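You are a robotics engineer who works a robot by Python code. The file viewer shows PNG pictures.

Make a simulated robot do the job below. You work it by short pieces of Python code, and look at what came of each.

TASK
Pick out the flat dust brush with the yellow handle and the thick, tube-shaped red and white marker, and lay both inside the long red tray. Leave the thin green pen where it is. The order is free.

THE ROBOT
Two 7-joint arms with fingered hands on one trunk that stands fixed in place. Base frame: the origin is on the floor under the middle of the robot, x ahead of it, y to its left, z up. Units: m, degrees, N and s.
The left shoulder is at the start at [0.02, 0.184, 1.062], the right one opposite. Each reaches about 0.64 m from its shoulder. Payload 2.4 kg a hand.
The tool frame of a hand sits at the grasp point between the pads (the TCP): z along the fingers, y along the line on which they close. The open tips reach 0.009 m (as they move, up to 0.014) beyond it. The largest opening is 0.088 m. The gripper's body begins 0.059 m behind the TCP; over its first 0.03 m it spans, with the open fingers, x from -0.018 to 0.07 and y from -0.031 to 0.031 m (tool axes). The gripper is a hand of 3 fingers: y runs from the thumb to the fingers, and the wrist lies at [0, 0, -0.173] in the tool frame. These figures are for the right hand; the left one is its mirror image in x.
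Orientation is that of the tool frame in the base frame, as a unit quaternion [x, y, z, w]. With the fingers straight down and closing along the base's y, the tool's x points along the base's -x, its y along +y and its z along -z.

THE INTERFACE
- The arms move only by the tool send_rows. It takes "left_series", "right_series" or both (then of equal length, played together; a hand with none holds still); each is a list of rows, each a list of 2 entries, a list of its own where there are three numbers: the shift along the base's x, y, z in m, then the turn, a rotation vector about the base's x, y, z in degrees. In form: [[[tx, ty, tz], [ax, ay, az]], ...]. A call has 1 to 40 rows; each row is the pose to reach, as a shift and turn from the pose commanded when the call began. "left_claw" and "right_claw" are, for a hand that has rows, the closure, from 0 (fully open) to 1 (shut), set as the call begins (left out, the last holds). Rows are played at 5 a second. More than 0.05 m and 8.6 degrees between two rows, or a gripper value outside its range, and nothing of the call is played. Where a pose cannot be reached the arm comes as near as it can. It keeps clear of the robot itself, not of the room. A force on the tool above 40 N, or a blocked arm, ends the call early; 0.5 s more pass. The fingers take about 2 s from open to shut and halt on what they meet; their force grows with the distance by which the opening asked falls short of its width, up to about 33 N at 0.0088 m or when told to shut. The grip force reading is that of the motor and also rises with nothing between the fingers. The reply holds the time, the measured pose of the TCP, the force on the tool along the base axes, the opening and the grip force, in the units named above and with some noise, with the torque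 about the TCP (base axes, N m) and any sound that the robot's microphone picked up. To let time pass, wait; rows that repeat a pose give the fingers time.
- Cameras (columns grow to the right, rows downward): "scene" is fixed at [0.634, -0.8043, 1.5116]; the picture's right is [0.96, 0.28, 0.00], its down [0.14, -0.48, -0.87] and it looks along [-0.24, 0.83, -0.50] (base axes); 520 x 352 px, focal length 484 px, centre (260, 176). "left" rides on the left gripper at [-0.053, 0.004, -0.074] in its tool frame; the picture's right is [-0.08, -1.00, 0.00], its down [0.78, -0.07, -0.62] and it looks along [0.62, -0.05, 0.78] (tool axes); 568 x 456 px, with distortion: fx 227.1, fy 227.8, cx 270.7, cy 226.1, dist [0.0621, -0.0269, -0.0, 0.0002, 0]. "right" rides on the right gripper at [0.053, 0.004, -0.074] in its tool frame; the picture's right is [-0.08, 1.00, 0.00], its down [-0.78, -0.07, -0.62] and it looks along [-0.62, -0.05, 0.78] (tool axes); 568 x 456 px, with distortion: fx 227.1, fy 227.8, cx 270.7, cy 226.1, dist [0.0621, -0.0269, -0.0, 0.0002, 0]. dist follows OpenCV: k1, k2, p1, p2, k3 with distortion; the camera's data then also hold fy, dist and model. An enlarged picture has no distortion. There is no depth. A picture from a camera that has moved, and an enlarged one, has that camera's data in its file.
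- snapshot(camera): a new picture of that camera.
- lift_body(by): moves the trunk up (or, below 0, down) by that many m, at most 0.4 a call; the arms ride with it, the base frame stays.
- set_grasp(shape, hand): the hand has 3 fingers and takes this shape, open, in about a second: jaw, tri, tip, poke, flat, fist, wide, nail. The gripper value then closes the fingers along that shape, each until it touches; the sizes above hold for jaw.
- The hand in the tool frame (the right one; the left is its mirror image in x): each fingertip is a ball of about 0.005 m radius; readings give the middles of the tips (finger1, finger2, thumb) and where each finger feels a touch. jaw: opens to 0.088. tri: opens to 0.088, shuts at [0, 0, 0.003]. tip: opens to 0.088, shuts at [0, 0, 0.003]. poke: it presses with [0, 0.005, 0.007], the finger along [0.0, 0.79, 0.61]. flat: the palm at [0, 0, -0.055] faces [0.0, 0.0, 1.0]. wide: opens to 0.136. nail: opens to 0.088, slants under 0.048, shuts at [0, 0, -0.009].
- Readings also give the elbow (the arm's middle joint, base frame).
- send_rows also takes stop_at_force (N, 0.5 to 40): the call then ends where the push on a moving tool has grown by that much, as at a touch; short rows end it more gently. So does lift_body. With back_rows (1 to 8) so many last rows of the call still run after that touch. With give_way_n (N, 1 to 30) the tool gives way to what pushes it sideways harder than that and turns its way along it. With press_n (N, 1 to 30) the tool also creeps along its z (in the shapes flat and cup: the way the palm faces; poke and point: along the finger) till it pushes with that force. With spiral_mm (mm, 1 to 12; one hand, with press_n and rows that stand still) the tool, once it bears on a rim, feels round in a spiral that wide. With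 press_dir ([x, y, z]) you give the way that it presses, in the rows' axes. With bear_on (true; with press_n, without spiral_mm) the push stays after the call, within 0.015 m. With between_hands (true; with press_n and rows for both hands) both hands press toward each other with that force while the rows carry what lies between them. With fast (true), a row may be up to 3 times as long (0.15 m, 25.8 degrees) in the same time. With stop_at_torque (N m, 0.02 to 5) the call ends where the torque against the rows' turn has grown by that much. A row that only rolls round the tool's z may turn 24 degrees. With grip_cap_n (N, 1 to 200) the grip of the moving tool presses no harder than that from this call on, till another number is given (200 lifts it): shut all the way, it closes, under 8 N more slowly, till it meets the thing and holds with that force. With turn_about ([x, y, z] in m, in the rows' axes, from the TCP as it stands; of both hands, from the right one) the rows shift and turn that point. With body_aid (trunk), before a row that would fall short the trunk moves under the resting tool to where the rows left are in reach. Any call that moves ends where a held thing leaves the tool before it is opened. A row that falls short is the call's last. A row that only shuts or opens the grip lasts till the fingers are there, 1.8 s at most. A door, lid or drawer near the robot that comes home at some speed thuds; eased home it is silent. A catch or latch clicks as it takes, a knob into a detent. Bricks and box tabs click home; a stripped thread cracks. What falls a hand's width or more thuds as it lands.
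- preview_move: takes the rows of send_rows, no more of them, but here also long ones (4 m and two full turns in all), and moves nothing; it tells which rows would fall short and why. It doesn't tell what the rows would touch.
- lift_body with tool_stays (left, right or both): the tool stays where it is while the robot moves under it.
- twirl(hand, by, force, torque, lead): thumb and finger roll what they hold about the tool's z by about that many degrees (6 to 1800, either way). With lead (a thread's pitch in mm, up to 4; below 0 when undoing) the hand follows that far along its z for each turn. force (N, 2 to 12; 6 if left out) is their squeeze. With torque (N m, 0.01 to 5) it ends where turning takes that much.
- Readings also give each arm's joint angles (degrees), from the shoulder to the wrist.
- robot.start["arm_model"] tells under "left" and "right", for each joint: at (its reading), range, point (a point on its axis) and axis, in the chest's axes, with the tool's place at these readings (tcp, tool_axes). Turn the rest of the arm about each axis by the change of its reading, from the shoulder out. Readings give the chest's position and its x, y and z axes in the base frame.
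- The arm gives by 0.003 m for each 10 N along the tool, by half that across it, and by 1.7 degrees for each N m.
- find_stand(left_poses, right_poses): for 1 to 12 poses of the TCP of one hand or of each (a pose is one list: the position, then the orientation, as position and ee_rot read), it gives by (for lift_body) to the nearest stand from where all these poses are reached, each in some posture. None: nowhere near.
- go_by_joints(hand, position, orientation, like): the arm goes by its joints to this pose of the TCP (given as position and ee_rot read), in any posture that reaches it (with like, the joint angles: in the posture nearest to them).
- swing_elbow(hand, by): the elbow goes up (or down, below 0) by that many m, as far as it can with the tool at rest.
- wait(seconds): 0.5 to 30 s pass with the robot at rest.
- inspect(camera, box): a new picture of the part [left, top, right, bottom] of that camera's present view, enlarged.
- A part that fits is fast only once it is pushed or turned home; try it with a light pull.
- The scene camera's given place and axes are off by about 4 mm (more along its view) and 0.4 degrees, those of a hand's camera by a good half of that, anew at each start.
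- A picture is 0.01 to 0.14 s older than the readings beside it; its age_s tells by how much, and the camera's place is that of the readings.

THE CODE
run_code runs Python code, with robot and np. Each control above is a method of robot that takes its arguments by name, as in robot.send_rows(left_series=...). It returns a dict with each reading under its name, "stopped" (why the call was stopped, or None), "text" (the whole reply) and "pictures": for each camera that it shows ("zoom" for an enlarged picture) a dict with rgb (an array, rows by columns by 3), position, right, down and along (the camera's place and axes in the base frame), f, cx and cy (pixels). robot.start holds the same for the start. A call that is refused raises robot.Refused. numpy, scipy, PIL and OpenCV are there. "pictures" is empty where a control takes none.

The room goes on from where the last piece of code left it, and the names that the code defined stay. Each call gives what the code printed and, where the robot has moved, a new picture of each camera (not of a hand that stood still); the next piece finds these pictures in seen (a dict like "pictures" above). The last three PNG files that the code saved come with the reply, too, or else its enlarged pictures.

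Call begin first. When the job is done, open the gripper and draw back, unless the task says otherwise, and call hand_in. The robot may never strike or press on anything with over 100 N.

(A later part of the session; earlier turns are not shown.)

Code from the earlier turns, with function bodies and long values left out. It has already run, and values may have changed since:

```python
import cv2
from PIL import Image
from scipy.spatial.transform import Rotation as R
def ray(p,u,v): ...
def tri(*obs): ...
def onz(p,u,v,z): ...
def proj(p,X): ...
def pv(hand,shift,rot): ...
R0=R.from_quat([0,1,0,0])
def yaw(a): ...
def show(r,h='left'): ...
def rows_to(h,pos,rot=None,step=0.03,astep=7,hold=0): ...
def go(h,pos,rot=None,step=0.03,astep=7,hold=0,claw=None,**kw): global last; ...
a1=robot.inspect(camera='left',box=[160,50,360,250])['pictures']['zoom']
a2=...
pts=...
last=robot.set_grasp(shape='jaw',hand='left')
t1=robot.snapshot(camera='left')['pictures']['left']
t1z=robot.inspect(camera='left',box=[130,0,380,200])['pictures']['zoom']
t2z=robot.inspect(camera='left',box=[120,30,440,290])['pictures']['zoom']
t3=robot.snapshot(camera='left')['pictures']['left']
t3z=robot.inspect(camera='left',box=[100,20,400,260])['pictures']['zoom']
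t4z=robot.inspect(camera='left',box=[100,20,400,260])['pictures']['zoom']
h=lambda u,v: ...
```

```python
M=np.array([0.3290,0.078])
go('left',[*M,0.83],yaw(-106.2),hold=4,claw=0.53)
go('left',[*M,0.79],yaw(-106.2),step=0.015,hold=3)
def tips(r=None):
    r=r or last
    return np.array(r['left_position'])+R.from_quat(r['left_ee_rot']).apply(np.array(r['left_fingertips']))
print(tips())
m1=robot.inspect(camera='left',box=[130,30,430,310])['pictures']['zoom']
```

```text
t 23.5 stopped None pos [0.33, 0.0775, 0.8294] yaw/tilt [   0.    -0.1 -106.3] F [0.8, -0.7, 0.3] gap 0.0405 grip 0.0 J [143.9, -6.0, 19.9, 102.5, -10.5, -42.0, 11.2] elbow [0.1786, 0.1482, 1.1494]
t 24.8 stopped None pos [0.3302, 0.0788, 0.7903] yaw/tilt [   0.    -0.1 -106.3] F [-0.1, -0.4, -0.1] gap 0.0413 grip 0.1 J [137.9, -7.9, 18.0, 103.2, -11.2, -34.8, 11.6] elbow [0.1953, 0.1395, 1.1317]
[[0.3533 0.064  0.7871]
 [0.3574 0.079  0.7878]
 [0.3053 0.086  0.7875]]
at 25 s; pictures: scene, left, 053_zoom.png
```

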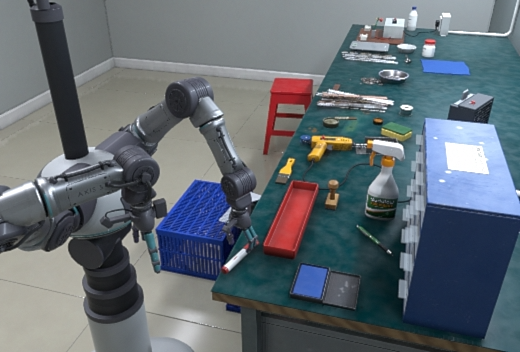

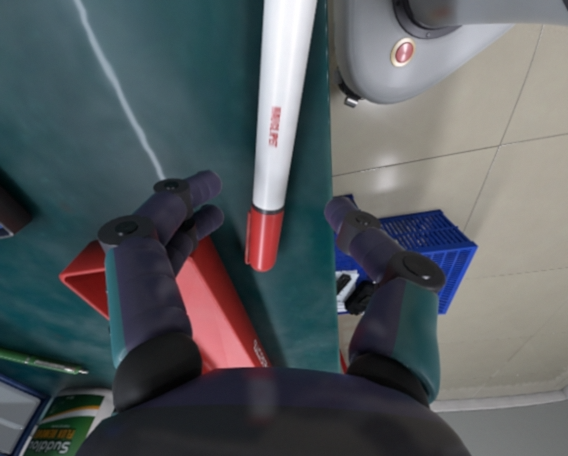

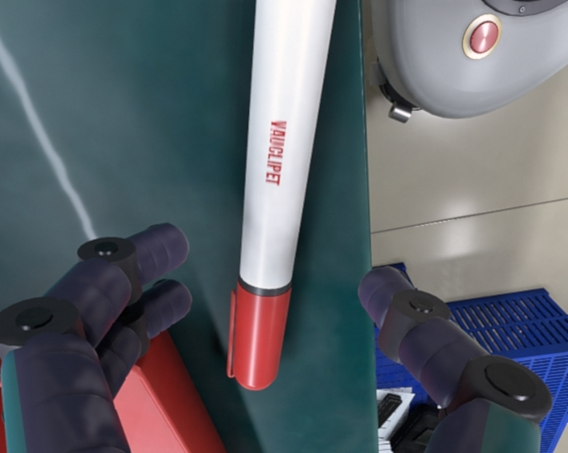

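```python
print(onz(m1,296,0,0.7575),onz(m1,266,275,0.7575),onz(m1,277,150,0.7575))
go('left',[0.3295,0.0785,0.768],yaw(-106.2),step=0.01,hold=2)
p=np.array(last['left_position'])
go('left',[p[0],p[1],0.750],None,step=0.002,stop_at_force=2.5)
print(last['text']);print(tips())
```

```text
[0.3129 0.0267 0.7575] [0.3334 0.0942 0.7575] [0.3226 0.0562 0.7575]
t 25.9 stopped None pos [0.3302, 0.0789, 0.7674] yaw/tilt [   0.    -0.1 -106.3] F [0.3, -0.2, -0.2] gap 0.0413 grip 0.1 J [133.8, -9.2, 16.8, 103.0, -11.5, -30.8, 12.0] elbow [0.2082, 0.1378, 1.1166]
t 27.5 stopped stopped in row 6 (left hand): the force on the tool changed by as much as was asked; the commanded pose now lies on the row's line, as far along as the tool got pos [0.3286, 0.079, 0.7587] yaw/tilt [   0.    -0.3 -106.3] F [-0.1, 0.5, 1.8] gap 0.0411 grip 0.0 J [132.4, -9.8, 16.4, 102.7, -11.6, -29.5, 12.2] elbow [0.2111, 0.1365, 1.1153]
time: 27.5
left_position: [0.3286, 0.079, 0.7587]
left_ee_rot: [0.8, 0.6, 0.0, 0.002]
left_contact_force: [-0.1, 0.5, 1.8]
left_ft_torque: [-0.01, -0.02, 0.02]
left_finger_gap: 0.0411
left_grasp_force: 0.0
left_shape: jaw
left_fingertips: [[-0.0077, 0.0263, 0.0033], [0.0078, 0.0261, 0.0025], [-0.0001, -0.0259, 0.0028]]
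left_touch: [[-0.0073, 0.0268, 0.0085], [0.0074, 0.0268, 0.0085], [0.0012, -0.0305, 0.0087]]
left_joint angles: [132.4, -9.8, 16.4, 102.7, -11.6, -29.5, 12.2]
left_elbow: [0.2111, 0.1365, 1.1153]
right_position: [0.2505, -0.2014, 0.9653]
right_ee_rot: [-0.381, 0.925, 0.001, 0.0]
right_contact_force: [0.1, 0.5, -0.5]
right_ft_torque: [0.0, 0.02, -0.03]
right_finger_gap: 0.088
right_grasp_force: 0.1
right_shape: jaw
right_fingertips: [[0.0075, 0.0485, 0.0041], [-0.0084, 0.0486, 0.0042], [-0.0003, -0.0499, 0.0028]]
right_joint angles: [157.3, 52.4, 50.9, 116.8, -49.5, -92.0, -83.5]
right_elbow: [0.097, -0.3602, 1.1115]
left joints allow a turn about the tool's z of: [220.0, -190.0]
trunk travel left (down, up): [-0.185, 0.645]
chest position: [-0.0004, -0.0004, 0.9718]
chest axes: [[1.0, 0.0, -0.0002], [0.0, 1.0, 0.0001], [0.0002, -0.0001, 1.0]]
stopped in row 6 (left hand): the force on the tool changed by as much as was asked; the commanded pose now lies on the row's line, as far along as the tool got
[[0.3517 0.0642 0.7555]
 [0.3558 0.0792 0.7563]
 [0.3037 0.0861 0.7558]]
at 28 s; pictures: scene, left
```

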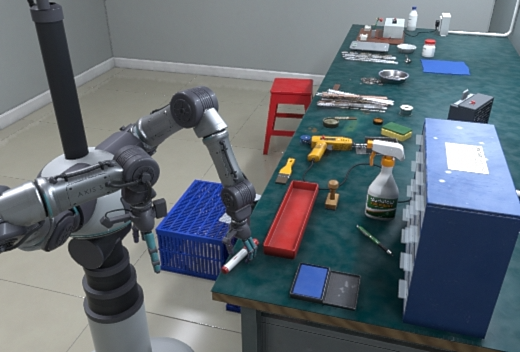

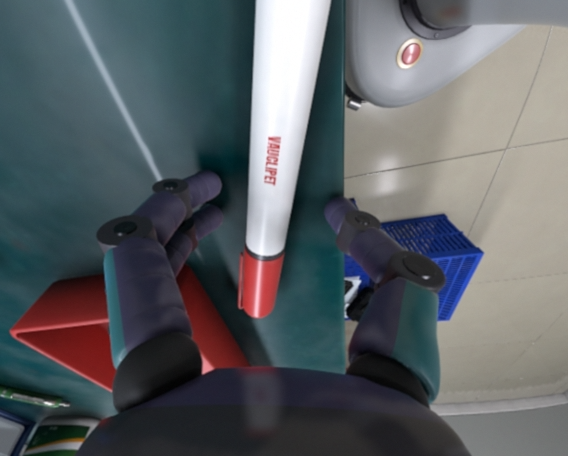

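```python
def rel(d,n=1,hold=0,rot=(0,0,0),claw=None,**kw):
    global last
    d=np.array(d,float);a=np.array(rot,float)
    rows=[[(d*i/n).tolist(),(a*i/n).tolist()] for i in range(1,n+1)];rows+= [rows[-1]]*hold
    k={'left_series':rows}
    if claw is not None:k['left_claw']=claw
    last=robot.send_rows(**k,**kw);show(last);return last
rel([0,0,0.0015],hold=1)
rel([0,0,0],hold=7,claw=1.0,grip_cap_n=10)
print(last['left_fingertips'],last.get('left_touch'))
```

```text
t 28.0 stopped None pos [0.3283, 0.0783, 0.7606] yaw/tilt [   0.    -0.1 -106.3] F [-0.6, 0.5, 0.1] gap 0.0417 grip 0.0 J [132.8, -9.8, 16.6, 103.0, -11.5, -29.6, 12.2] elbow [0.2099, 0.1331, 1.1133]
t 30.8 stopped None pos [0.3283, 0.0783, 0.7606] yaw/tilt [   0.    -0.1 -106.3] F [-1.0, -0.6, 0.3] gap 0.0127 grip 9.9 J [132.8, -9.8, 16.6, 103.0, -11.5, -29.6, 12.2] elbow [0.2099, 0.1331, 1.1133]
[[-0.0076, 0.0106, 0.0025], [0.008, 0.0122, 0.003], [-0.0009, -0.0111, 0.0016]] [[-0.0079, 0.0079, 0.0028], [0.0088, 0.0075, 0.0023], [0.0003, -0.0084, 0.0021]]
at 31 s; pictures: scene, left
```

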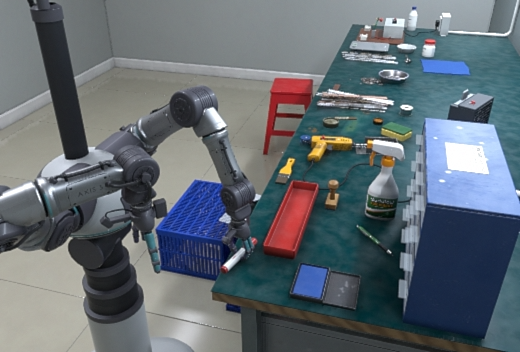

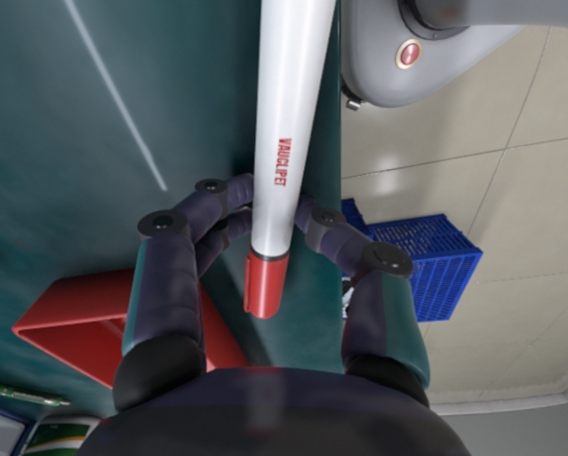

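```python
rel([0,0,0.015],n=4,hold=1)
print(last['left_fingertips'],last.get('left_touch'))
r=robot.inspect(camera='scene',box=[205,215,285,285])
```

```text
t 32.0 stopped None pos [0.329, 0.0765, 0.7745] yaw/tilt [   0.    -0.1 -106.3] F [0.4, -0.1, 1.2] gap 0.0127 grip 9.9 J [135.2, -9.1, 17.3, 103.1, -11.2, -32.1, 12.0] elbow [0.2032, 0.1393, 1.1202]
[[-0.0076, 0.0106, 0.0025], [0.008, 0.0122, 0.003], [-0.0009, -0.0111, 0.0016]] [[-0.0078, 0.0085, 0.0031], [0.0083, 0.0078, 0.0026], [0.0003, -0.0078, 0.0024]]
at 32 s; pictures: scene, left, 062_zoom.png
```

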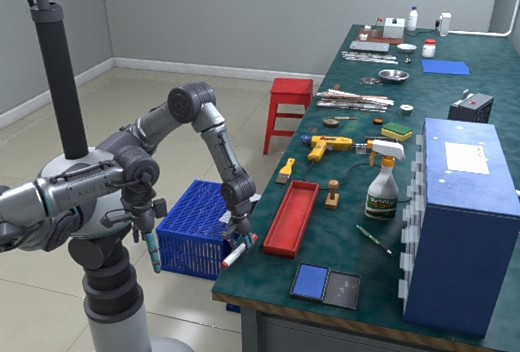

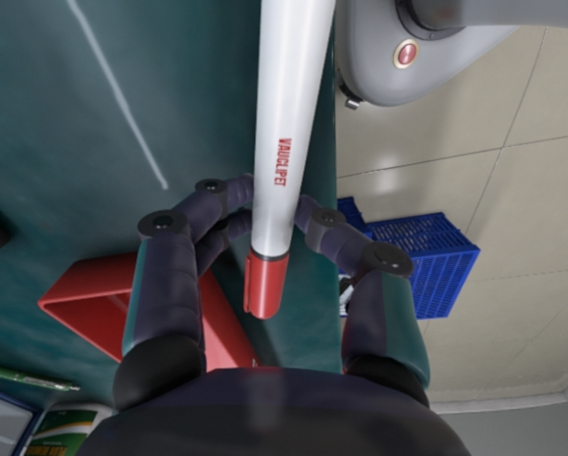

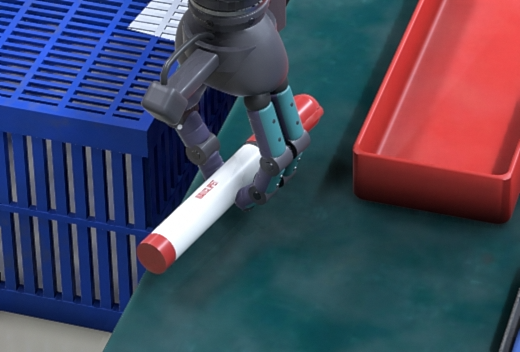

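```python
rel([0,0,0.045],n=4)
go('left',[0.418,0.187,0.82],yaw(-90),step=0.02,astep=4,hold=2)
go('left',[0.418,0.187,0.80],yaw(-90),step=0.01,hold=2)
print(last['left_fingertips'],last.get('left_touch'))
s1=robot.inspect(camera='scene',box=[240,185,330,265])['pictures']['zoom']
p1=robot.snapshot(camera='left')['pictures']['left']
im=cv2.resize(p1['rgb'],None,fx=2,fy=2,interpolation=cv2.INTER_CUBIC)
def draw(im,p,X,c=(0,255,0),s=2):
    u=proj(p,X);cv2.circle(im,(int(round((u[0]+.5)*s-.5)),int(round((u[1]+.5)*s-.5))),2,c,-1)
for y in np.arange(0.15,0.44,0.02):
    for x in (0.380,0.456): draw(im,p1,[x,y,0.777])
Image.fromarray(im).save('p1.png');Image.fromarray(s1['rgb']).save('s1.png')
```

```text
t 33.2 stopped None pos [0.3275, 0.0782, 0.8214] yaw/tilt [   0.    -0.1 -106.3] F [-0.8, 0.2, -0.2] gap 0.0126 grip 10.1 J [143.5, -6.5, 19.5, 104.1, -10.1, -39.7, 11.2] elbow [0.1794, 0.1468, 1.1468]
t 35.3 stopped None pos [0.4191, 0.1865, 0.8222] yaw/tilt [  0.3   0.1 -90. ] F [-0.1, 0.5, -0.7] gap 0.0126 grip 10.0 J [128.2, 5.1, 6.8, 73.7, -10.6, -55.3, 6.4] elbow [0.2232, 0.2047, 1.0999]
t 36.5 stopped None pos [0.4169, 0.1871, 0.7967] yaw/tilt [  0.   -0.3 -90. ] F [-0.4, -0.1, -1.1] gap 0.0126 grip 9.8 J [125.5, 5.5, 6.6, 75.1, -10.7, -51.1, 6.2] elbow [0.2274, 0.2059, 1.0887]
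[[-0.0076, 0.0106, 0.0025], [0.0089, 0.0108, 0.0032], [-0.0009, -0.0111, 0.0016]] [[-0.0076, 0.0077, 0.0031], [0.009, 0.0081, 0.0031], [-0.0002, -0.0071, 0.0022]]
at 36 s; pictures: scene, left, p1.png, s1.png
```

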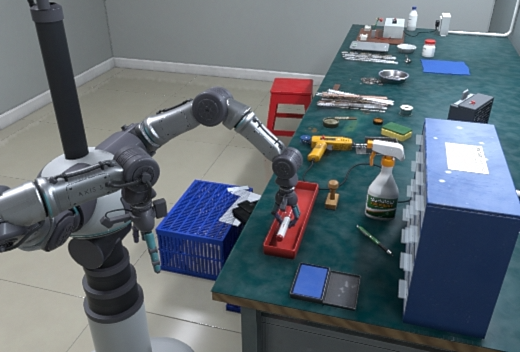

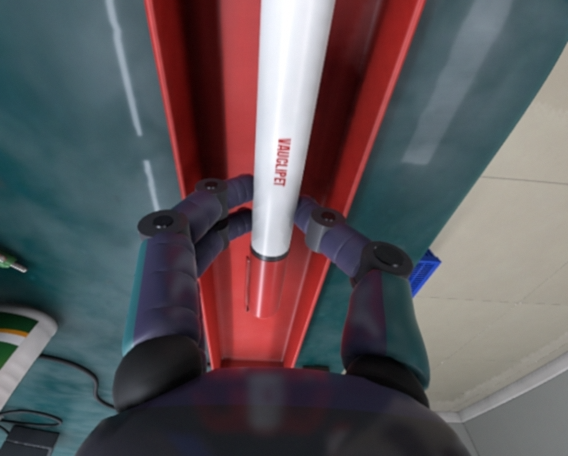

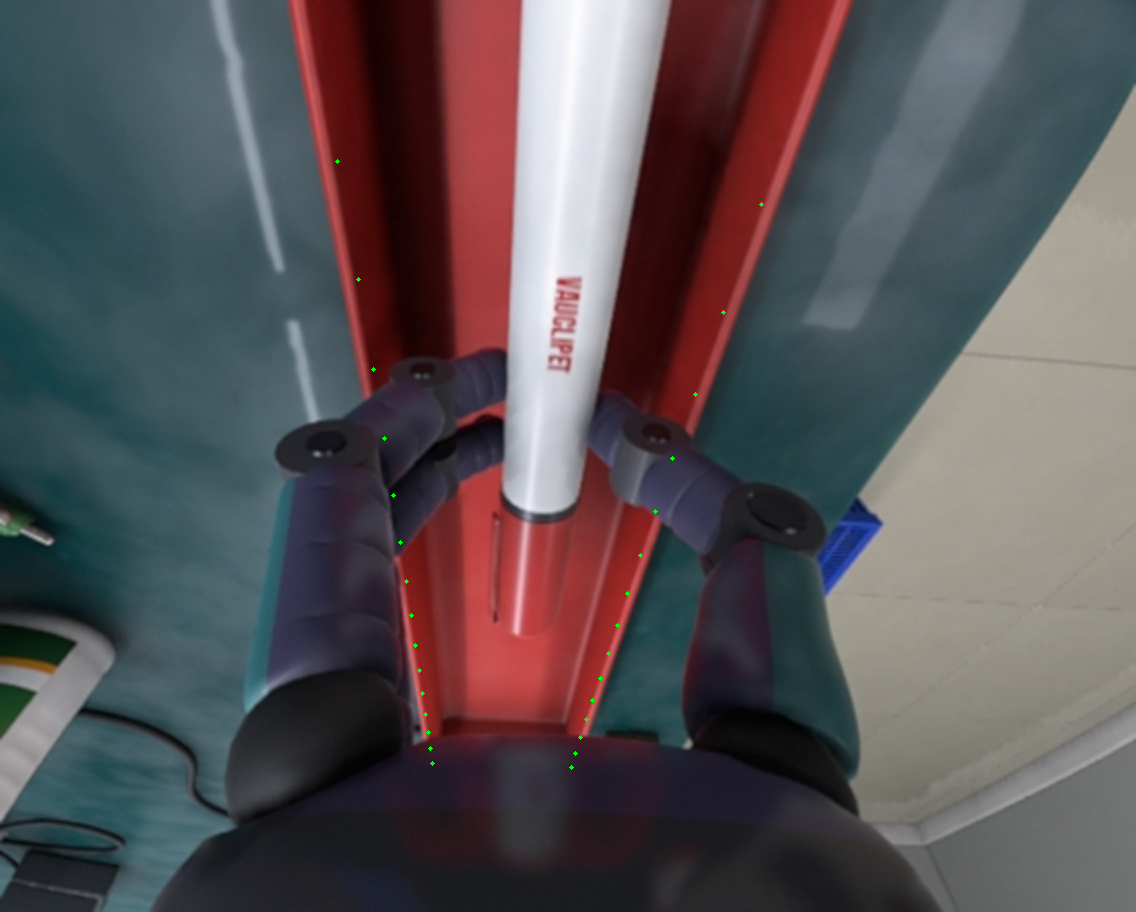

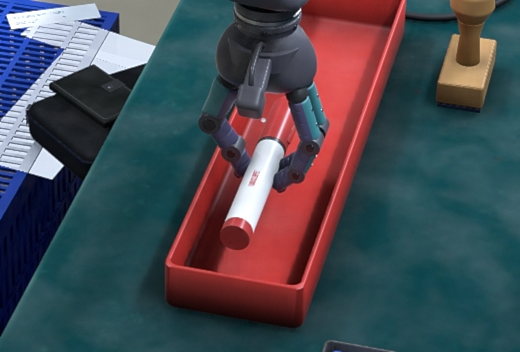

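```python
rel([0.0008,0.002,-0.02],n=5,stop_at_force=2.5)
if not last['stopped']:
    rel([0,0,-0.02],n=12,stop_at_force=2.0)
print(last['left_fingertips'],last.get('left_touch'),last['left_ft_torque'])
s1=robot.inspect(camera='scene',box=[240,185,330,265])['pictures']['zoom']
```

```text
t 38.0 stopped None pos [0.418, 0.1899, 0.7774] yaw/tilt [  0.   -0.3 -90. ] F [-0.1, -0.1, -0.5] gap 0.0126 grip 9.5 J [122.0, 5.6, 6.4, 74.0, -10.9, -48.7, 5.9] elbow [0.2362, 0.2052, 1.0804]
t 40.5 stopped stopped in row 10 (left hand): the force on the tool changed by as much as was asked; the commanded pose now lies on the row's line, as far along as the tool got pos [0.4195, 0.1907, 0.7633] yaw/tilt [  0.   -0.3 -90. ] F [0.0, 0.3, -0.8] gap 0.0127 grip 9.8 J [120.0, 5.5, 6.2, 73.8, -10.9, -46.8, 6.0] elbow [0.2391, 0.2018, 1.0692]
[[-0.0076, 0.0106, 0.0025], [0.0089, 0.0108, 0.0032], [-0.0009, -0.0111, 0.0016]] [[-0.0081, 0.0074, 0.003], [0.0078, 0.0077, 0.0026], [-0.0001, -0.0074, 0.0016]] [0.01, 0.0, -0.02]
at 41 s; pictures: scene, left, 072_zoom.png
```

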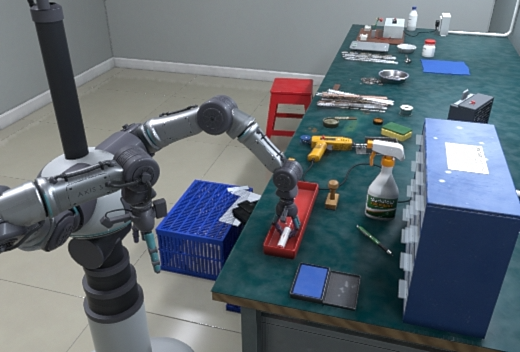

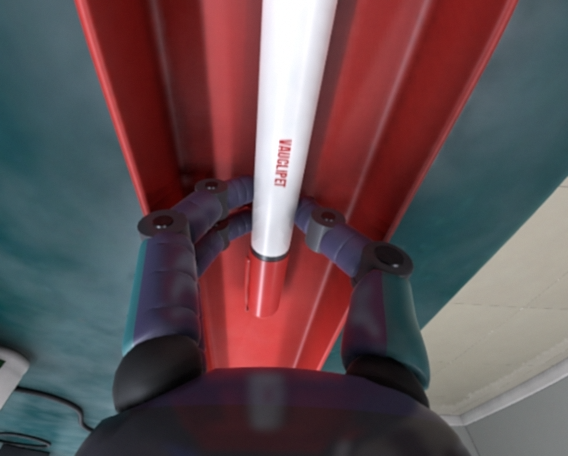

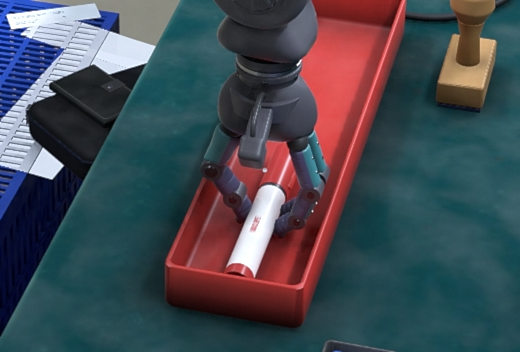

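```python
rel([0,0,0],hold=4,claw=0.73)
print(last['left_fingertips'],last.get('left_touch'))
rel([0,0,0.03],n=6,stop_at_force=4)
rel([0,0,0.06],n=4,hold=1)
s1=robot.inspect(camera='scene',box=[240,185,330,265])['pictures']['zoom']
```

```text
t 42.5 stopped None pos [0.4174, 0.1897, 0.7639] yaw/tilt [  0.   -0.3 -90. ] F [0.4, -0.1, 0.5] gap 0.0229 grip 0.1 J [120.1, 5.5, 6.2, 74.2, -10.9, -46.6, 6.0] elbow [0.2391, 0.2018, 1.0692]
[[-0.0078, 0.0169, 0.0033], [0.0081, 0.0167, 0.0028], [-0.0002, -0.0176, 0.0028]] None
t 44.2 stopped None pos [0.4193, 0.1892, 0.7926] yaw/tilt [  0.   -0.3 -90. ] F [-0.4, -0.2, 0.0] gap 0.0241 grip 0.1 J [124.5, 5.5, 6.3, 74.5, -10.5, -50.7, 5.9] elbow [0.2306, 0.2044, 1.085]
t 45.3 stopped None pos [0.4201, 0.1897, 0.8544] yaw/tilt [ -0.1  -0.4 -90. ] F [0.2, -0.5, -0.2] gap 0.0241 grip 0.0 J [132.1, 5.7, 6.7, 71.8, -9.7, -60.8, 5.1] elbow [0.214, 0.2075, 1.1117]
at 45 s; pictures: scene, left, 077_zoom.png
```

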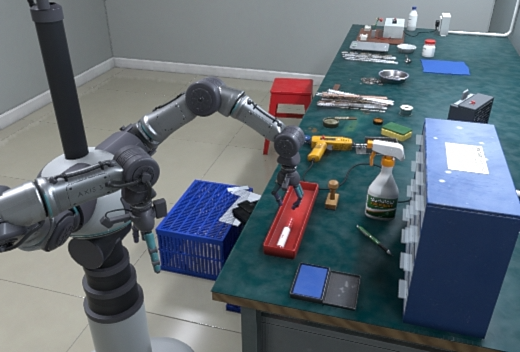

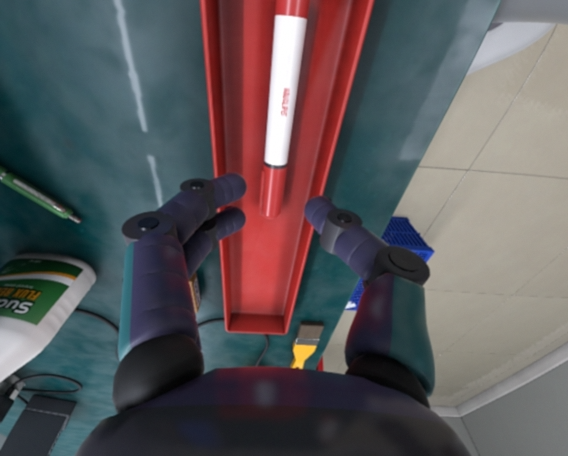

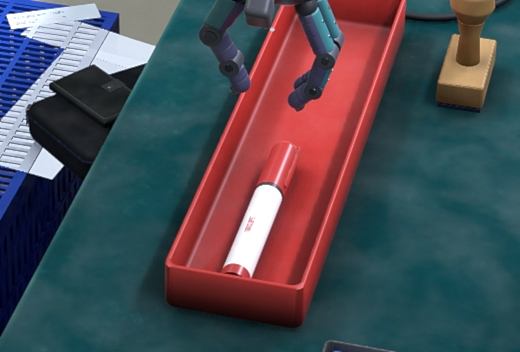

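```python
go('left',[0.418,0.29,0.86],yaw(-90),hold=3,claw=0.38)
q1=robot.inspect(camera='left',box=[130,0,410,300])['pictures']['zoom']
go('left',[0.338,0.47,0.85],yaw(-90),hold=1)
go('left',[0.338,0.506,0.79],yaw(-90),step=0.02,hold=3)
q2=robot.inspect(camera='left',box=[130,0,430,300])['pictures']['zoom']
print(tips())
```

```text
t 46.8 stopped None pos [0.4164, 0.2901, 0.861] yaw/tilt [  0.1   0.3 -89.8] F [1.2, 0.8, 0.3] gap 0.0532 grip 0.0 J [131.7, 17.9, 0.9, 65.9, -14.0, -65.2, -6.9] elbow [0.2074, 0.2565, 1.104]
t 48.9 stopped None pos [0.336, 0.4717, 0.8473] yaw/tilt [  0.1   0.1 -89.8] F [0.5, -0.6, 0.8] gap 0.0532 grip 0.1 J [135.7, 42.7, -10.9, 56.6, -21.9, -68.8, -31.5] elbow [0.1596, 0.3479, 1.0779]
t 50.4 stopped None pos [0.3401, 0.5056, 0.791] yaw/tilt [ -0.4  -0.1 -90.5] F [-0.1, -0.4, -0.1] gap 0.0532 grip 0.0 J [112.6, 47.5, -1.0, 34.8, -16.2, -71.8, -40.7] elbow [0.1788, 0.3601, 1.0128]
[[0.374  0.4967 0.7883]
 [0.3732 0.5135 0.7882]
 [0.307  0.5062 0.7877]]
at 50 s; pictures: scene, left, 080_zoom.png, 083_zoom.png
```

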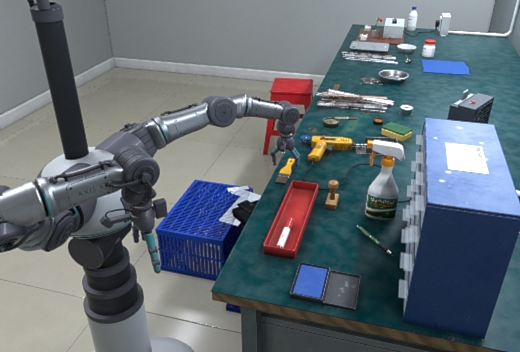

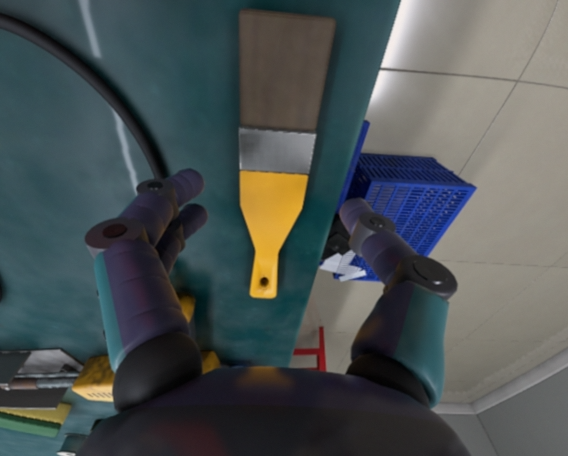

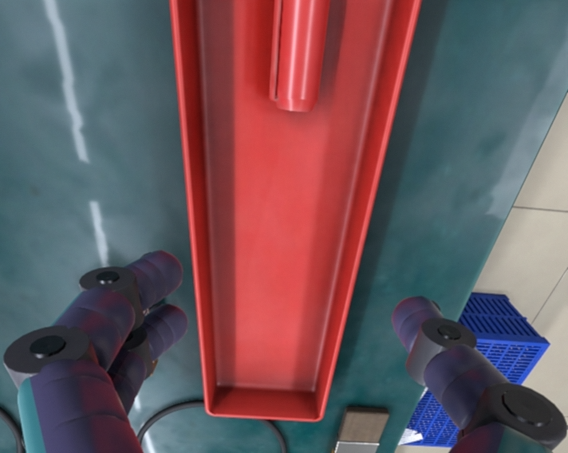

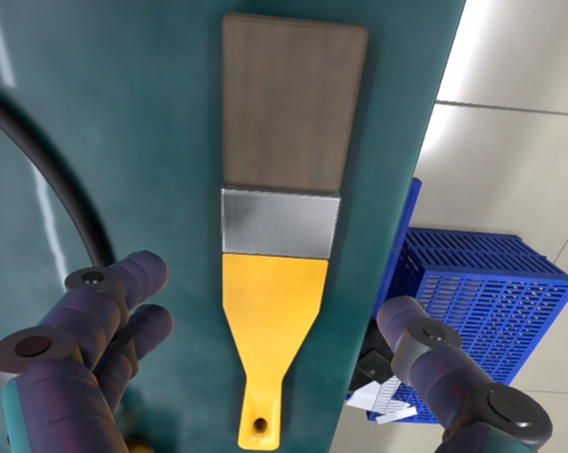

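```python
print('cap end',onz(q1,295,111,0.762),'floor end',onz(q1,217,386,0.753),onz(q1,314,391,0.753),'rim end',onz(q1,210,413,0.779),onz(q1,320,418,0.779))
pts2={'ferTL':(221,187),'ferTR':(341,196),'ferBL':(222,253),'ferBR':(329,260),'hole':(260,425),'brL':(223,14),'brR':(369,28),'shL':(223,307),'shR':(320,312),'end':(258,450)}
for k,u in pts2.items():
    print(k,tri((a1,*pts[k][0]),(a2,*pts[k][1]),(q2,*u)),onz(q2,*u,0.759))
print('cord',onz(q2,105,262,0.754),onz(q2,60,165,0.754))
r=robot.inspect(camera='scene',box=[265,135,315,190])
```

```text
cap end [0.4145 0.2556 0.762 ] floor end [0.454  0.4316 0.753 ] [0.3821 0.4311 0.753 ] rim end [0.4549 0.4308 0.779 ] [0.3798 0.4299 0.779 ]
ferTL (array([0.3556, 0.4831, 0.7628]), [0.0007, 0.0002, 0.0005]) [0.3563 0.4846 0.759 ]
ferTR (array([0.3217, 0.4833, 0.7612]), [0.0004, 0.0003, 0.0006]) [0.3214 0.4845 0.759 ]
ferBL (array([0.355 , 0.4998, 0.7694]), [0.0005, 0.0002, 0.0003]) [0.3562 0.5049 0.759 ]
ferBR (array([0.3218, 0.5011, 0.7647]), [0.0011, 0.0004, 0.0012]) [0.3213 0.5047 0.759 ]
hole (array([0.3387, 0.5854, 0.7633]), [0.0006, 0.0002, 0.0004]) [0.3389 0.5911 0.759 ]
brL (array([0.3553, 0.447 , 0.7539]), [0.0004, 0.0005, 0.0008]) [0.3555 0.4477 0.759 ]
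brR (array([0.3214, 0.4468, 0.7538]), [0.0004, 0.0004, 0.0004]) [0.3224 0.4475 0.759 ]
shL (array([0.355 , 0.5192, 0.7685]), [0.0002, 0.0002, 0.0001]) [0.356  0.5256 0.759 ]
shR (array([0.3222, 0.519 , 0.7674]), [0.0009, 0.0, 0.0009]) [0.3209 0.5251 0.759 ]
end (array([0.3385, 0.604 , 0.7639]), [0.0002, 0.0003, 0.0005]) [0.3387 0.6111 0.759 ]
cord [0.3969 0.5136 0.754 ] [0.4034 0.4834 0.754 ]
at 50 s; pictures: 085_zoom.png
```

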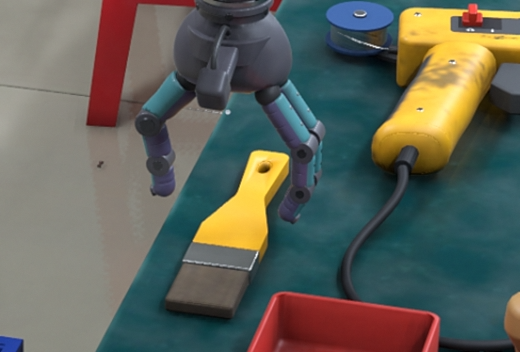

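```python
go('left',[0.3385,0.505,0.772],yaw(-90),step=0.008,hold=2)
rel([0,0,-0.02],n=10,stop_at_force=2.5)
print(tips(),last.get('left_touch'))
```

```text
t 51.6 stopped None pos [0.3387, 0.5047, 0.7718] yaw/tilt [  0.    0.4 -90. ] F [-0.2, 0.6, 0.4] gap 0.0532 grip 0.0 J [110.8, 47.6, -0.8, 37.1, -15.9, -68.0, -39.8] elbow [0.1801, 0.3631, 1.0028]
t 53.7 stopped stopped in row 8 (left hand): the force on the tool changed by as much as was asked; the commanded pose now lies on the row's line, as far along as the tool got pos [0.3374, 0.504, 0.7584] yaw/tilt [  0.1   0.3 -90. ] F [0.5, 0.0, 0.8] gap 0.0532 grip 0.1 J [107.9, 47.8, 0.3, 36.3, -14.9, -66.6, -40.2] elbow [0.1816, 0.3616, 0.9956]
[[0.3714 0.4954 0.7556]
 [0.3704 0.5122 0.7557]
 [0.3043 0.5043 0.755 ]] [[-0.0078, 0.0349, 0.0093], [0.0062, 0.0341, 0.0095], None]
at 54 s; pictures: scene, left
```

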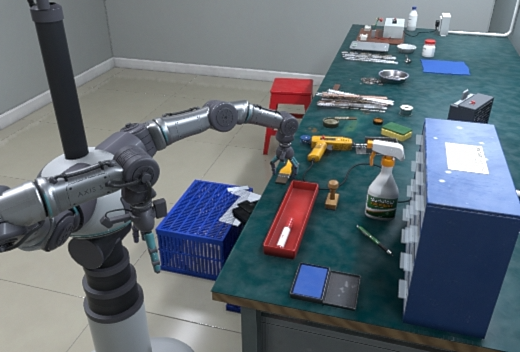

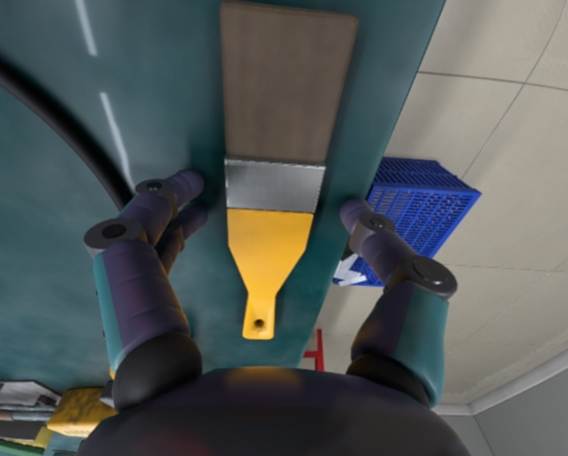

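```python
rel([0.0005,0,0.0015],hold=1)
rel([0,0,0],hold=7,claw=1.0,grip_cap_n=12)
print(last['left_fingertips'],last.get('left_touch'))
g0=np.array(last['left_position'])
if last['left_finger_gap']>0.028:
    rel([0,0,0.015],n=4,hold=1)
    print(last['left_fingertips'],last.get('left_touch'))
r=robot.inspect(camera='scene',box=[265,135,315,190])
```

```text
t 54.4 stopped None pos [0.3393, 0.5036, 0.7605] yaw/tilt [  0.    0.4 -90. ] F [0.5, -0.2, -0.4] gap 0.0533 grip 0.0 J [108.3, 47.7, 0.2, 36.5, -15.1, -66.8, -40.1] elbow [0.1794, 0.3614, 0.9957]
t 57.3 stopped None pos [0.3392, 0.5036, 0.7604] yaw/tilt [  0.    0.4 -90. ] F [0.8, 0.5, 0.6] gap 0.0308 grip 12.6 J [108.2, 47.7, 0.1, 36.5, -15.1, -66.7, -40.1] elbow [0.1794, 0.3614, 0.9957]
[[-0.0078, 0.0196, 0.0024], [0.0078, 0.0197, 0.0035], [-0.0003, -0.0206, 0.0016]] [[-0.0077, 0.0174, 0.0028], [0.0072, 0.0168, 0.0031], [0.0, -0.0182, 0.0024]]
t 58.9 stopped stopped in row 5 (left hand): the held thing left the tool; the commanded pose is now the measured one pos [0.3389, 0.5044, 0.7758] yaw/tilt [  0.    0.4 -90. ] F [-1.3, 0.6, -0.5] gap 0.0064 grip 0.1 J [112.0, 47.6, -1.5, 38.0, -16.1, -67.9, -39.5] elbow [0.1777, 0.3598, 1.0072]
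[[-0.0088, 0.0077, 0.0042], [0.0079, 0.0081, 0.003], [0.0006, -0.0092, 0.0026]] None
at 59 s; pictures: scene, left, 092_zoom.png
```

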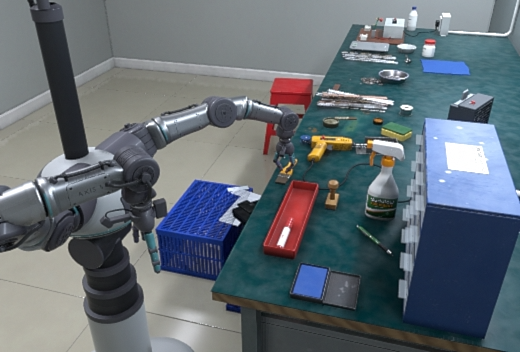

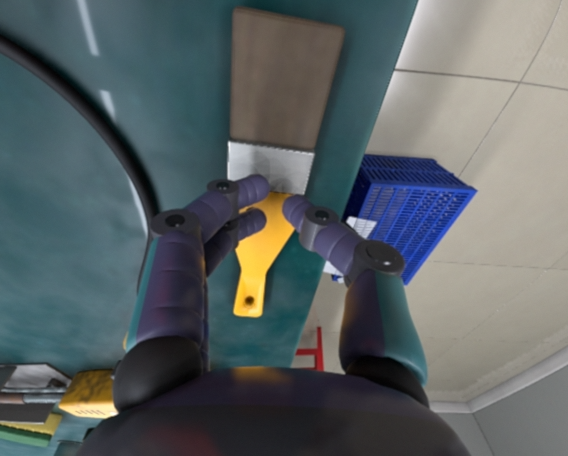

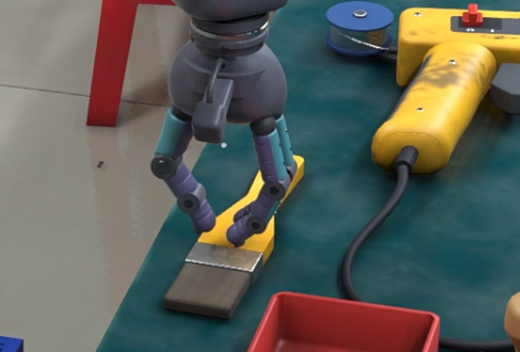

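```python
print(last['text'])
rel([0,0,0.03],n=3)
go('left',[0.338,0.50,0.80],yaw(-90),hold=5,claw=0.2)
q3=robot.inspect(camera='left',box=[130,0,430,300])['pictures']['zoom']
# view from off the bench's edge, camera on the robot's side looking toward +x
tgt=R.from_euler('z',-180,degrees=True)*R0
print(robot.preview_move(left_series=rows_to('left',[0.25,0.50,0.80],yaw(-179)))['text'])
```

```text
time: 58.9
left_position: [0.3389, 0.5044, 0.7758]
left_ee_rot: [0.707, 0.707, 0.0, -0.003]
left_contact_force: [-1.3, 0.6, -0.5]
left_ft_torque: [0.03, 0.02, -0.01]
left_finger_gap: 0.0064
left_grasp_force: 0.1
left_shape: jaw
left_fingertips: [[-0.0088, 0.0077, 0.0042], [0.0079, 0.0081, 0.003], [0.0006, -0.0092, 0.0026]]
left_joint angles: [112.0, 47.6, -1.5, 38.0, -16.1, -67.9, -39.5]
left_elbow: [0.1777, 0.3598, 1.0072]
right_position: [0.2505, -0.2013, 0.9653]
right_ee_rot: [-0.381, 0.925, 0.001, 0.0]
right_contact_force: [-0.1, 0.6, 0.3]
right_ft_torque: [-0.01, 0.0, 0.01]
right_finger_gap: 0.088
right_grasp_force: 0.1
right_shape: jaw
right_fingertips: [[0.0075, 0.0485, 0.0041], [-0.0084, 0.0486, 0.0042], [-0.0003, -0.0499, 0.0028]]
right_joint angles: [157.3, 52.4, 50.9, 116.8, -49.5, -91.9, -83.5]
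right_elbow: [0.097, -0.3602, 1.1115]
left joints allow a turn about the tool's z of: [140.0, -230.0]
trunk travel left (down, up): [-0.185, 0.645]
chest position: [-0.0004, -0.0002, 0.9718]
chest axes: [[1.0, 0.0, -0.0002], [0.0, 1.0, -0.0001], [0.0002, 0.0001, 1.0]]
stopped in row 5 (left hand): the held thing left the tool; the commanded pose is now the measured one
t 60.1 stopped None pos [0.3385, 0.5039, 0.8049] yaw/tilt [  0.    0.4 -90. ] F [0.0, -0.4, -0.1] gap 0.0 grip 11.6 J [118.1, 46.9, -3.9, 39.0, -17.7, -71.4, -38.9] elbow [0.1759, 0.3604, 1.025]
t 61.7 stopped None pos [0.338, 0.4988, 0.8002] yaw/tilt [  0.    0.4 -90. ] F [-0.1, -0.1, -0.2] gap 0.0705 grip 0.0 J [119.9, 46.9, -4.9, 42.9, -18.3, -69.0, -37.8] elbow [0.1747, 0.3607, 1.0281]
every row is in reach
left fingertips at the last pose, as now bent (base frame): [[0.243, 0.462, 0.796], [0.259, 0.462, 0.797], [0.249, 0.543, 0.797]]
at 62 s; pictures: scene, left, 096_zoom.png
```

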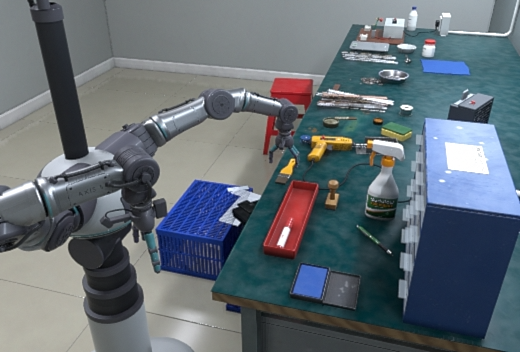

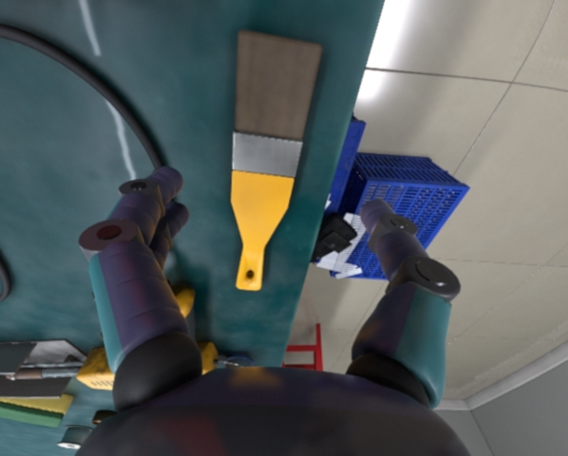

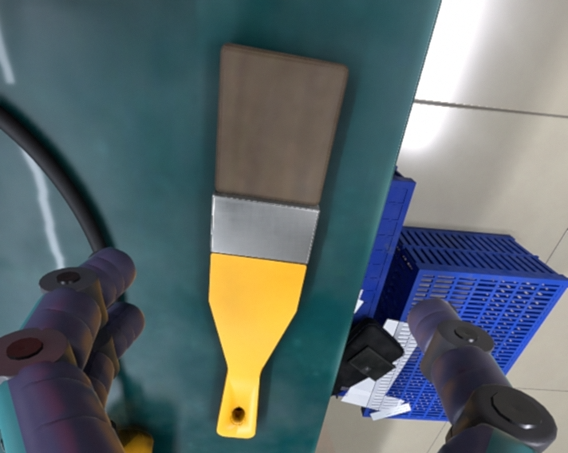

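```python
go('left',[0.25,0.505,0.81],yaw(-179),claw=0.0)
go('left',[0.25,0.505,0.765],yaw(-179),step=0.015,hold=3,stop_at_force=5)
p=robot.snapshot(camera='left')['pictures']['left']
c=proj(p,[0.325,0.505,0.755]);print(c)
sv=robot.inspect(camera='left',box=[int(c[0]-55),int(c[1]-44),int(c[0]+55),int(c[1]+44)])['pictures']['zoom']
sv2=robot.inspect(camera='left',box=[int(c[0]-130),int(c[1]-80),int(c[0]+150),int(c[1]+80)])['pictures']['zoom']
```

```text
t 64.7 stopped None pos [0.2489, 0.5066, 0.8096] yaw/tilt [  -0.4   -0.5 -179.1] F [-0.2, 0.3, 0.1] gap 0.0879 grip 0.1 J [161.4, 60.0, -22.5, 74.9, -45.8, -62.7, -116.7] elbow [0.0789, 0.3974, 1.0686]
t 67.2 stopped None pos [0.2506, 0.5074, 0.765] yaw/tilt [   0.2   -0.2 -179. ] F [0.3, -0.6, 0.2] gap 0.0879 grip 0.0 J [150.8, 62.0, -20.0, 74.6, -43.3, -54.0, -117.8] elbow [0.0888, 0.4018, 1.0506]
[253.7725 300.0062]
at 67 s; pictures: scene, left, 102_zoom.png, 103_zoom.png
```

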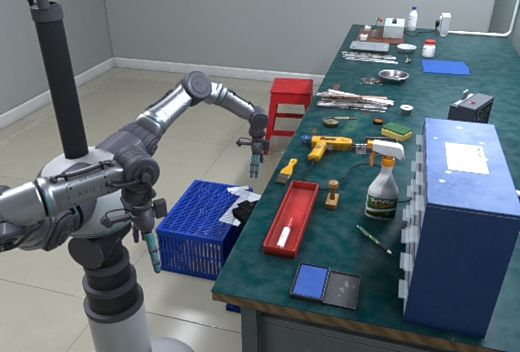

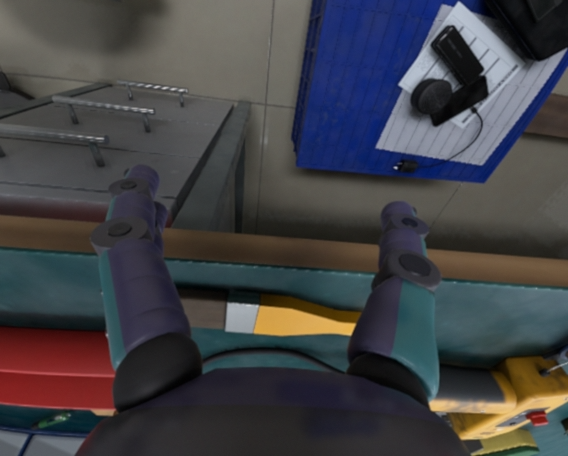

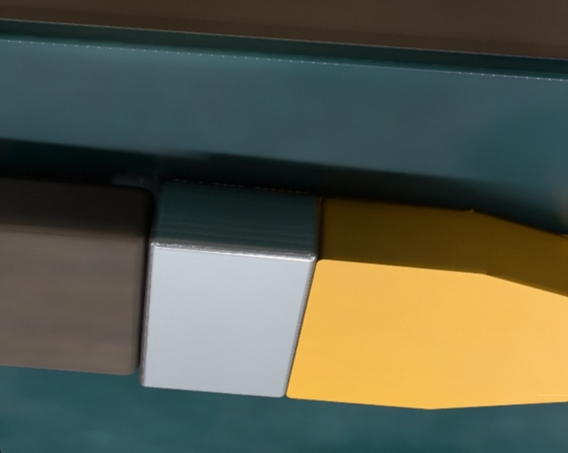

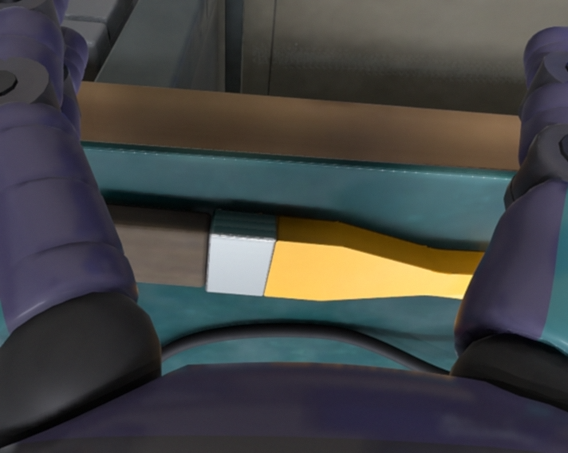

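```python
def onx(p,u,v,x):
    o,d=ray(p,u,v);return o+d*(x-o[0])/d[0]
A=tri((sv,318,260),(q3,307,265));print('near top ferrule/handle',A)
print('far top',tri((sv,287,398),(q3,210,253)))
print('near top ferrule/bristle',tri((sv,152,243),(q3,320,208)))
print('shoulder',tri((sv,484,273),(q3,297,312)))
print('bottom',onx(sv,322,198,A[0][0]),onx(sv,318,260,A[0][0]),onz(sv,322,198,0.75),onz(sv,472,211,0.75))
for k,u in dict(brL=(222,43),brR=(348,65),ferTL=(212,195),ferTR=(320,208),ferBL=(210,253),ferBR=(307,265),shL=(209,300),shR=(297,312),neckL=(227,372),neckR=(260,375),hole=(238,413),end=(236,438)).items(): print(k,onz(q3,*u,0.76))
```

```text
near top ferrule/handle (array([0.3244, 0.5072, 0.7583]), [0.002, 0.002])
far top (array([0.3591, 0.5055, 0.758 ]), [0.0018, 0.0018])
near top ferrule/bristle (array([0.3234, 0.487 , 0.7581]), [0.0022, 0.0022])
shoulder (array([0.3251, 0.5276, 0.7583]), [0.0017, 0.0017])
bottom [0.3244 0.509  0.7507] [0.3244 0.5089 0.7594] [0.3254 0.5091 0.75  ] [0.3262 0.5283 0.75  ]
brL [0.3542 0.4465 0.76  ]
brR [0.3223 0.448  0.76  ]
ferTL [0.3573 0.4831 0.76  ]
ferTR [0.3232 0.4842 0.76  ]
ferBL [0.3583 0.5025 0.76  ]
ferBR [0.3243 0.5042 0.76  ]
shL [0.3591 0.5217 0.76  ]
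shR [0.3252 0.5244 0.76  ]
neckL [0.352  0.5589 0.76  ]
neckR [0.3372 0.5596 0.76  ]
hole [0.3463 0.5866 0.76  ]
end [0.3468 0.6072 0.76  ]
at 67 s; pictures: none, as the robot has not moved
```

```python
go('left',[0.25,0.505,0.81],yaw(-179),step=0.02)
go('left',[0.335,0.50,0.81],yaw(-93),claw=0.45,hold=1)
go('left',[0.3412,0.508,0.775],yaw(-93),step=0.012,hold=3)
q4=robot.inspect(camera='left',box=[130,0,430,300])['pictures']['zoom']
print(tips())
```

```text
t 68.2 stopped None pos [0.2487, 0.5027, 0.8091] yaw/tilt [   0.2   -0.2 -179. ] F [-0.5, 0.2, 0.3] gap 0.0879 grip 0.1 J [160.5, 57.1, -25.6, 77.1, -41.4, -59.1, -118.1] elbow [0.0827, 0.3885, 1.0765]
t 71.5 stopped None pos [0.3365, 0.5005, 0.8107] yaw/tilt [ -0.5   0.1 -92.9] F [0.8, -0.6, -1.1] gap 0.0488 grip 0.1 J [119.7, 44.1, -11.9, 41.0, -9.7, -70.9, -44.1] elbow [0.176, 0.3548, 1.0326]
t 72.9 stopped None pos [0.3406, 0.5093, 0.7743] yaw/tilt [ -0.1  -0.3 -92.8] F [-0.1, 0.9, 0.2] gap 0.0488 grip 0.0 J [107.4, 45.6, -6.4, 32.1, -6.2, -70.2, -46.3] elbow [0.1872, 0.3573, 0.9973]
[[0.3696 0.4994 0.7711]
 [0.3699 0.5155 0.7715]
 [0.3109 0.5107 0.7708]]
at 73 s; pictures: scene, left, 108_zoom.png
```

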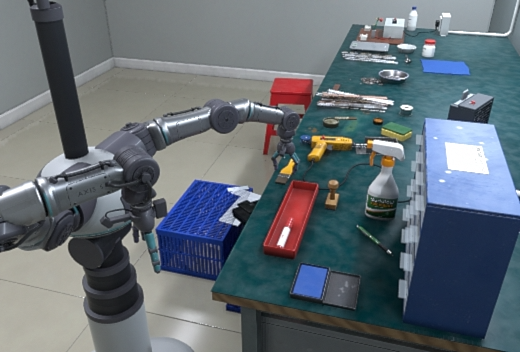

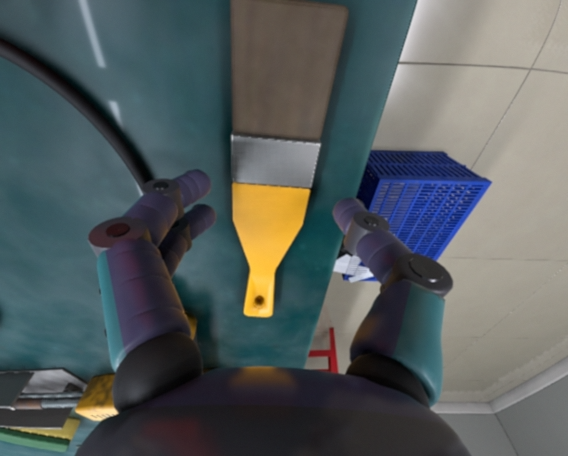

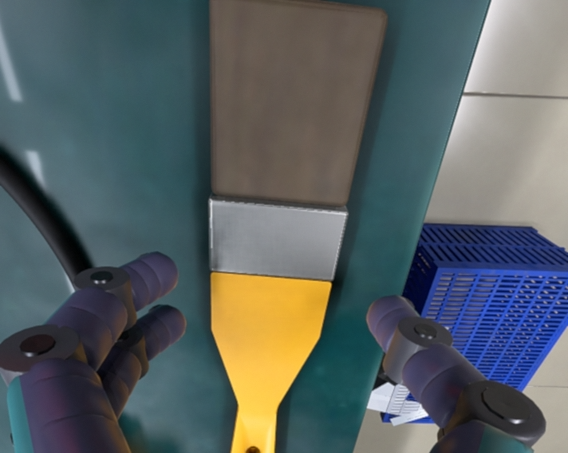

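```python
for k,u in dict(ferBL=(211,272),ferBR=(332,281),shL=(211,330),shR=(319,338)).items(): print(k,onz(q4,*u,0.759))
rel([0.0005,-0.001,-0.008],n=2,rot=(0,-0.7,0),hold=1,stop_at_force=3)
rel([0,0,-0.014],n=7,stop_at_force=2.5)
print(tips(),last.get('left_touch'))
rel([0,0,0],hold=3,press_n=3)
print(tips(),last.get('left_touch'))
rel([0,0,0],hold=9,claw=1.0,grip_cap_n=6,press_n=3)
print(tips(),last['left_fingertips'],last.get('left_touch'))
```

```text
ferBL [0.3578 0.5028 0.759 ]
ferBR [0.3239 0.5044 0.759 ]
shL [0.3591 0.5229 0.759 ]
shR [0.3251 0.5249 0.759 ]
t 73.8 stopped None pos [0.3419, 0.5083, 0.7657] yaw/tilt [  0.4  -0.4 -92.8] F [0.6, 0.4, -0.3] gap 0.0488 grip 0.0 J [106.0, 45.8, -5.7, 32.1, -5.8, -68.8, -46.5] elbow [0.1857, 0.3558, 0.9951]
t 75.5 stopped stopped in row 6 (left hand): the force on the tool changed by as much as was asked; the commanded pose now lies on the row's line, as far along as the tool got pos [0.3432, 0.5057, 0.7581] yaw/tilt [  0.4  -0.4 -92.8] F [0.7, -0.3, 1.9] gap 0.0491 grip 0.0 J [104.6, 45.6, -5.1, 32.0, -5.3, -67.9, -46.4] elbow [0.1859, 0.3555, 0.9934]
[[0.3722 0.4958 0.755 ]
 [0.3726 0.5119 0.7555]
 [0.3136 0.5072 0.7543]] [None, [0.0081, 0.0306, 0.0086], [-0.0003, -0.0327, 0.0087]]
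t 76.6 stopped None pos [0.3428, 0.5059, 0.758] yaw/tilt [  0.4  -0.4 -92.8] F [0.0, -0.2, 4.3] gap 0.049 grip 0.0 J [104.6, 45.6, -5.1, 32.1, -5.3, -67.8, -46.5] elbow [0.1859, 0.3555, 0.9934]
[[0.3718 0.496  0.7549]
 [0.3734 0.5128 0.7559]
 [0.3132 0.5074 0.7542]] [None, [0.0077, 0.0301, 0.0092], [0.0001, -0.0335, 0.009]]
t 78.8 stopped None pos [0.3431, 0.5059, 0.7582] yaw/tilt [  0.4  -0.4 -92.8] F [-0.2, 0.1, 2.8] gap 0.0304 grip 6.1 J [104.4, 45.6, -5.0, 31.7, -5.3, -68.1, -46.5] elbow [0.1847, 0.3566, 0.9909]
[[0.3614 0.497  0.7558]
 [0.3609 0.5127 0.756 ]
 [0.3201 0.5074 0.7555]] [[-0.008, 0.0187, 0.0026], [0.0077, 0.0174, 0.0023], [0.0004, -0.0231, 0.0025]] [[-0.0073, 0.0154, 0.0037], [0.0083, 0.0148, 0.0043], [-0.0013, -0.0213, 0.0055]]
at 79 s; pictures: scene, left
```

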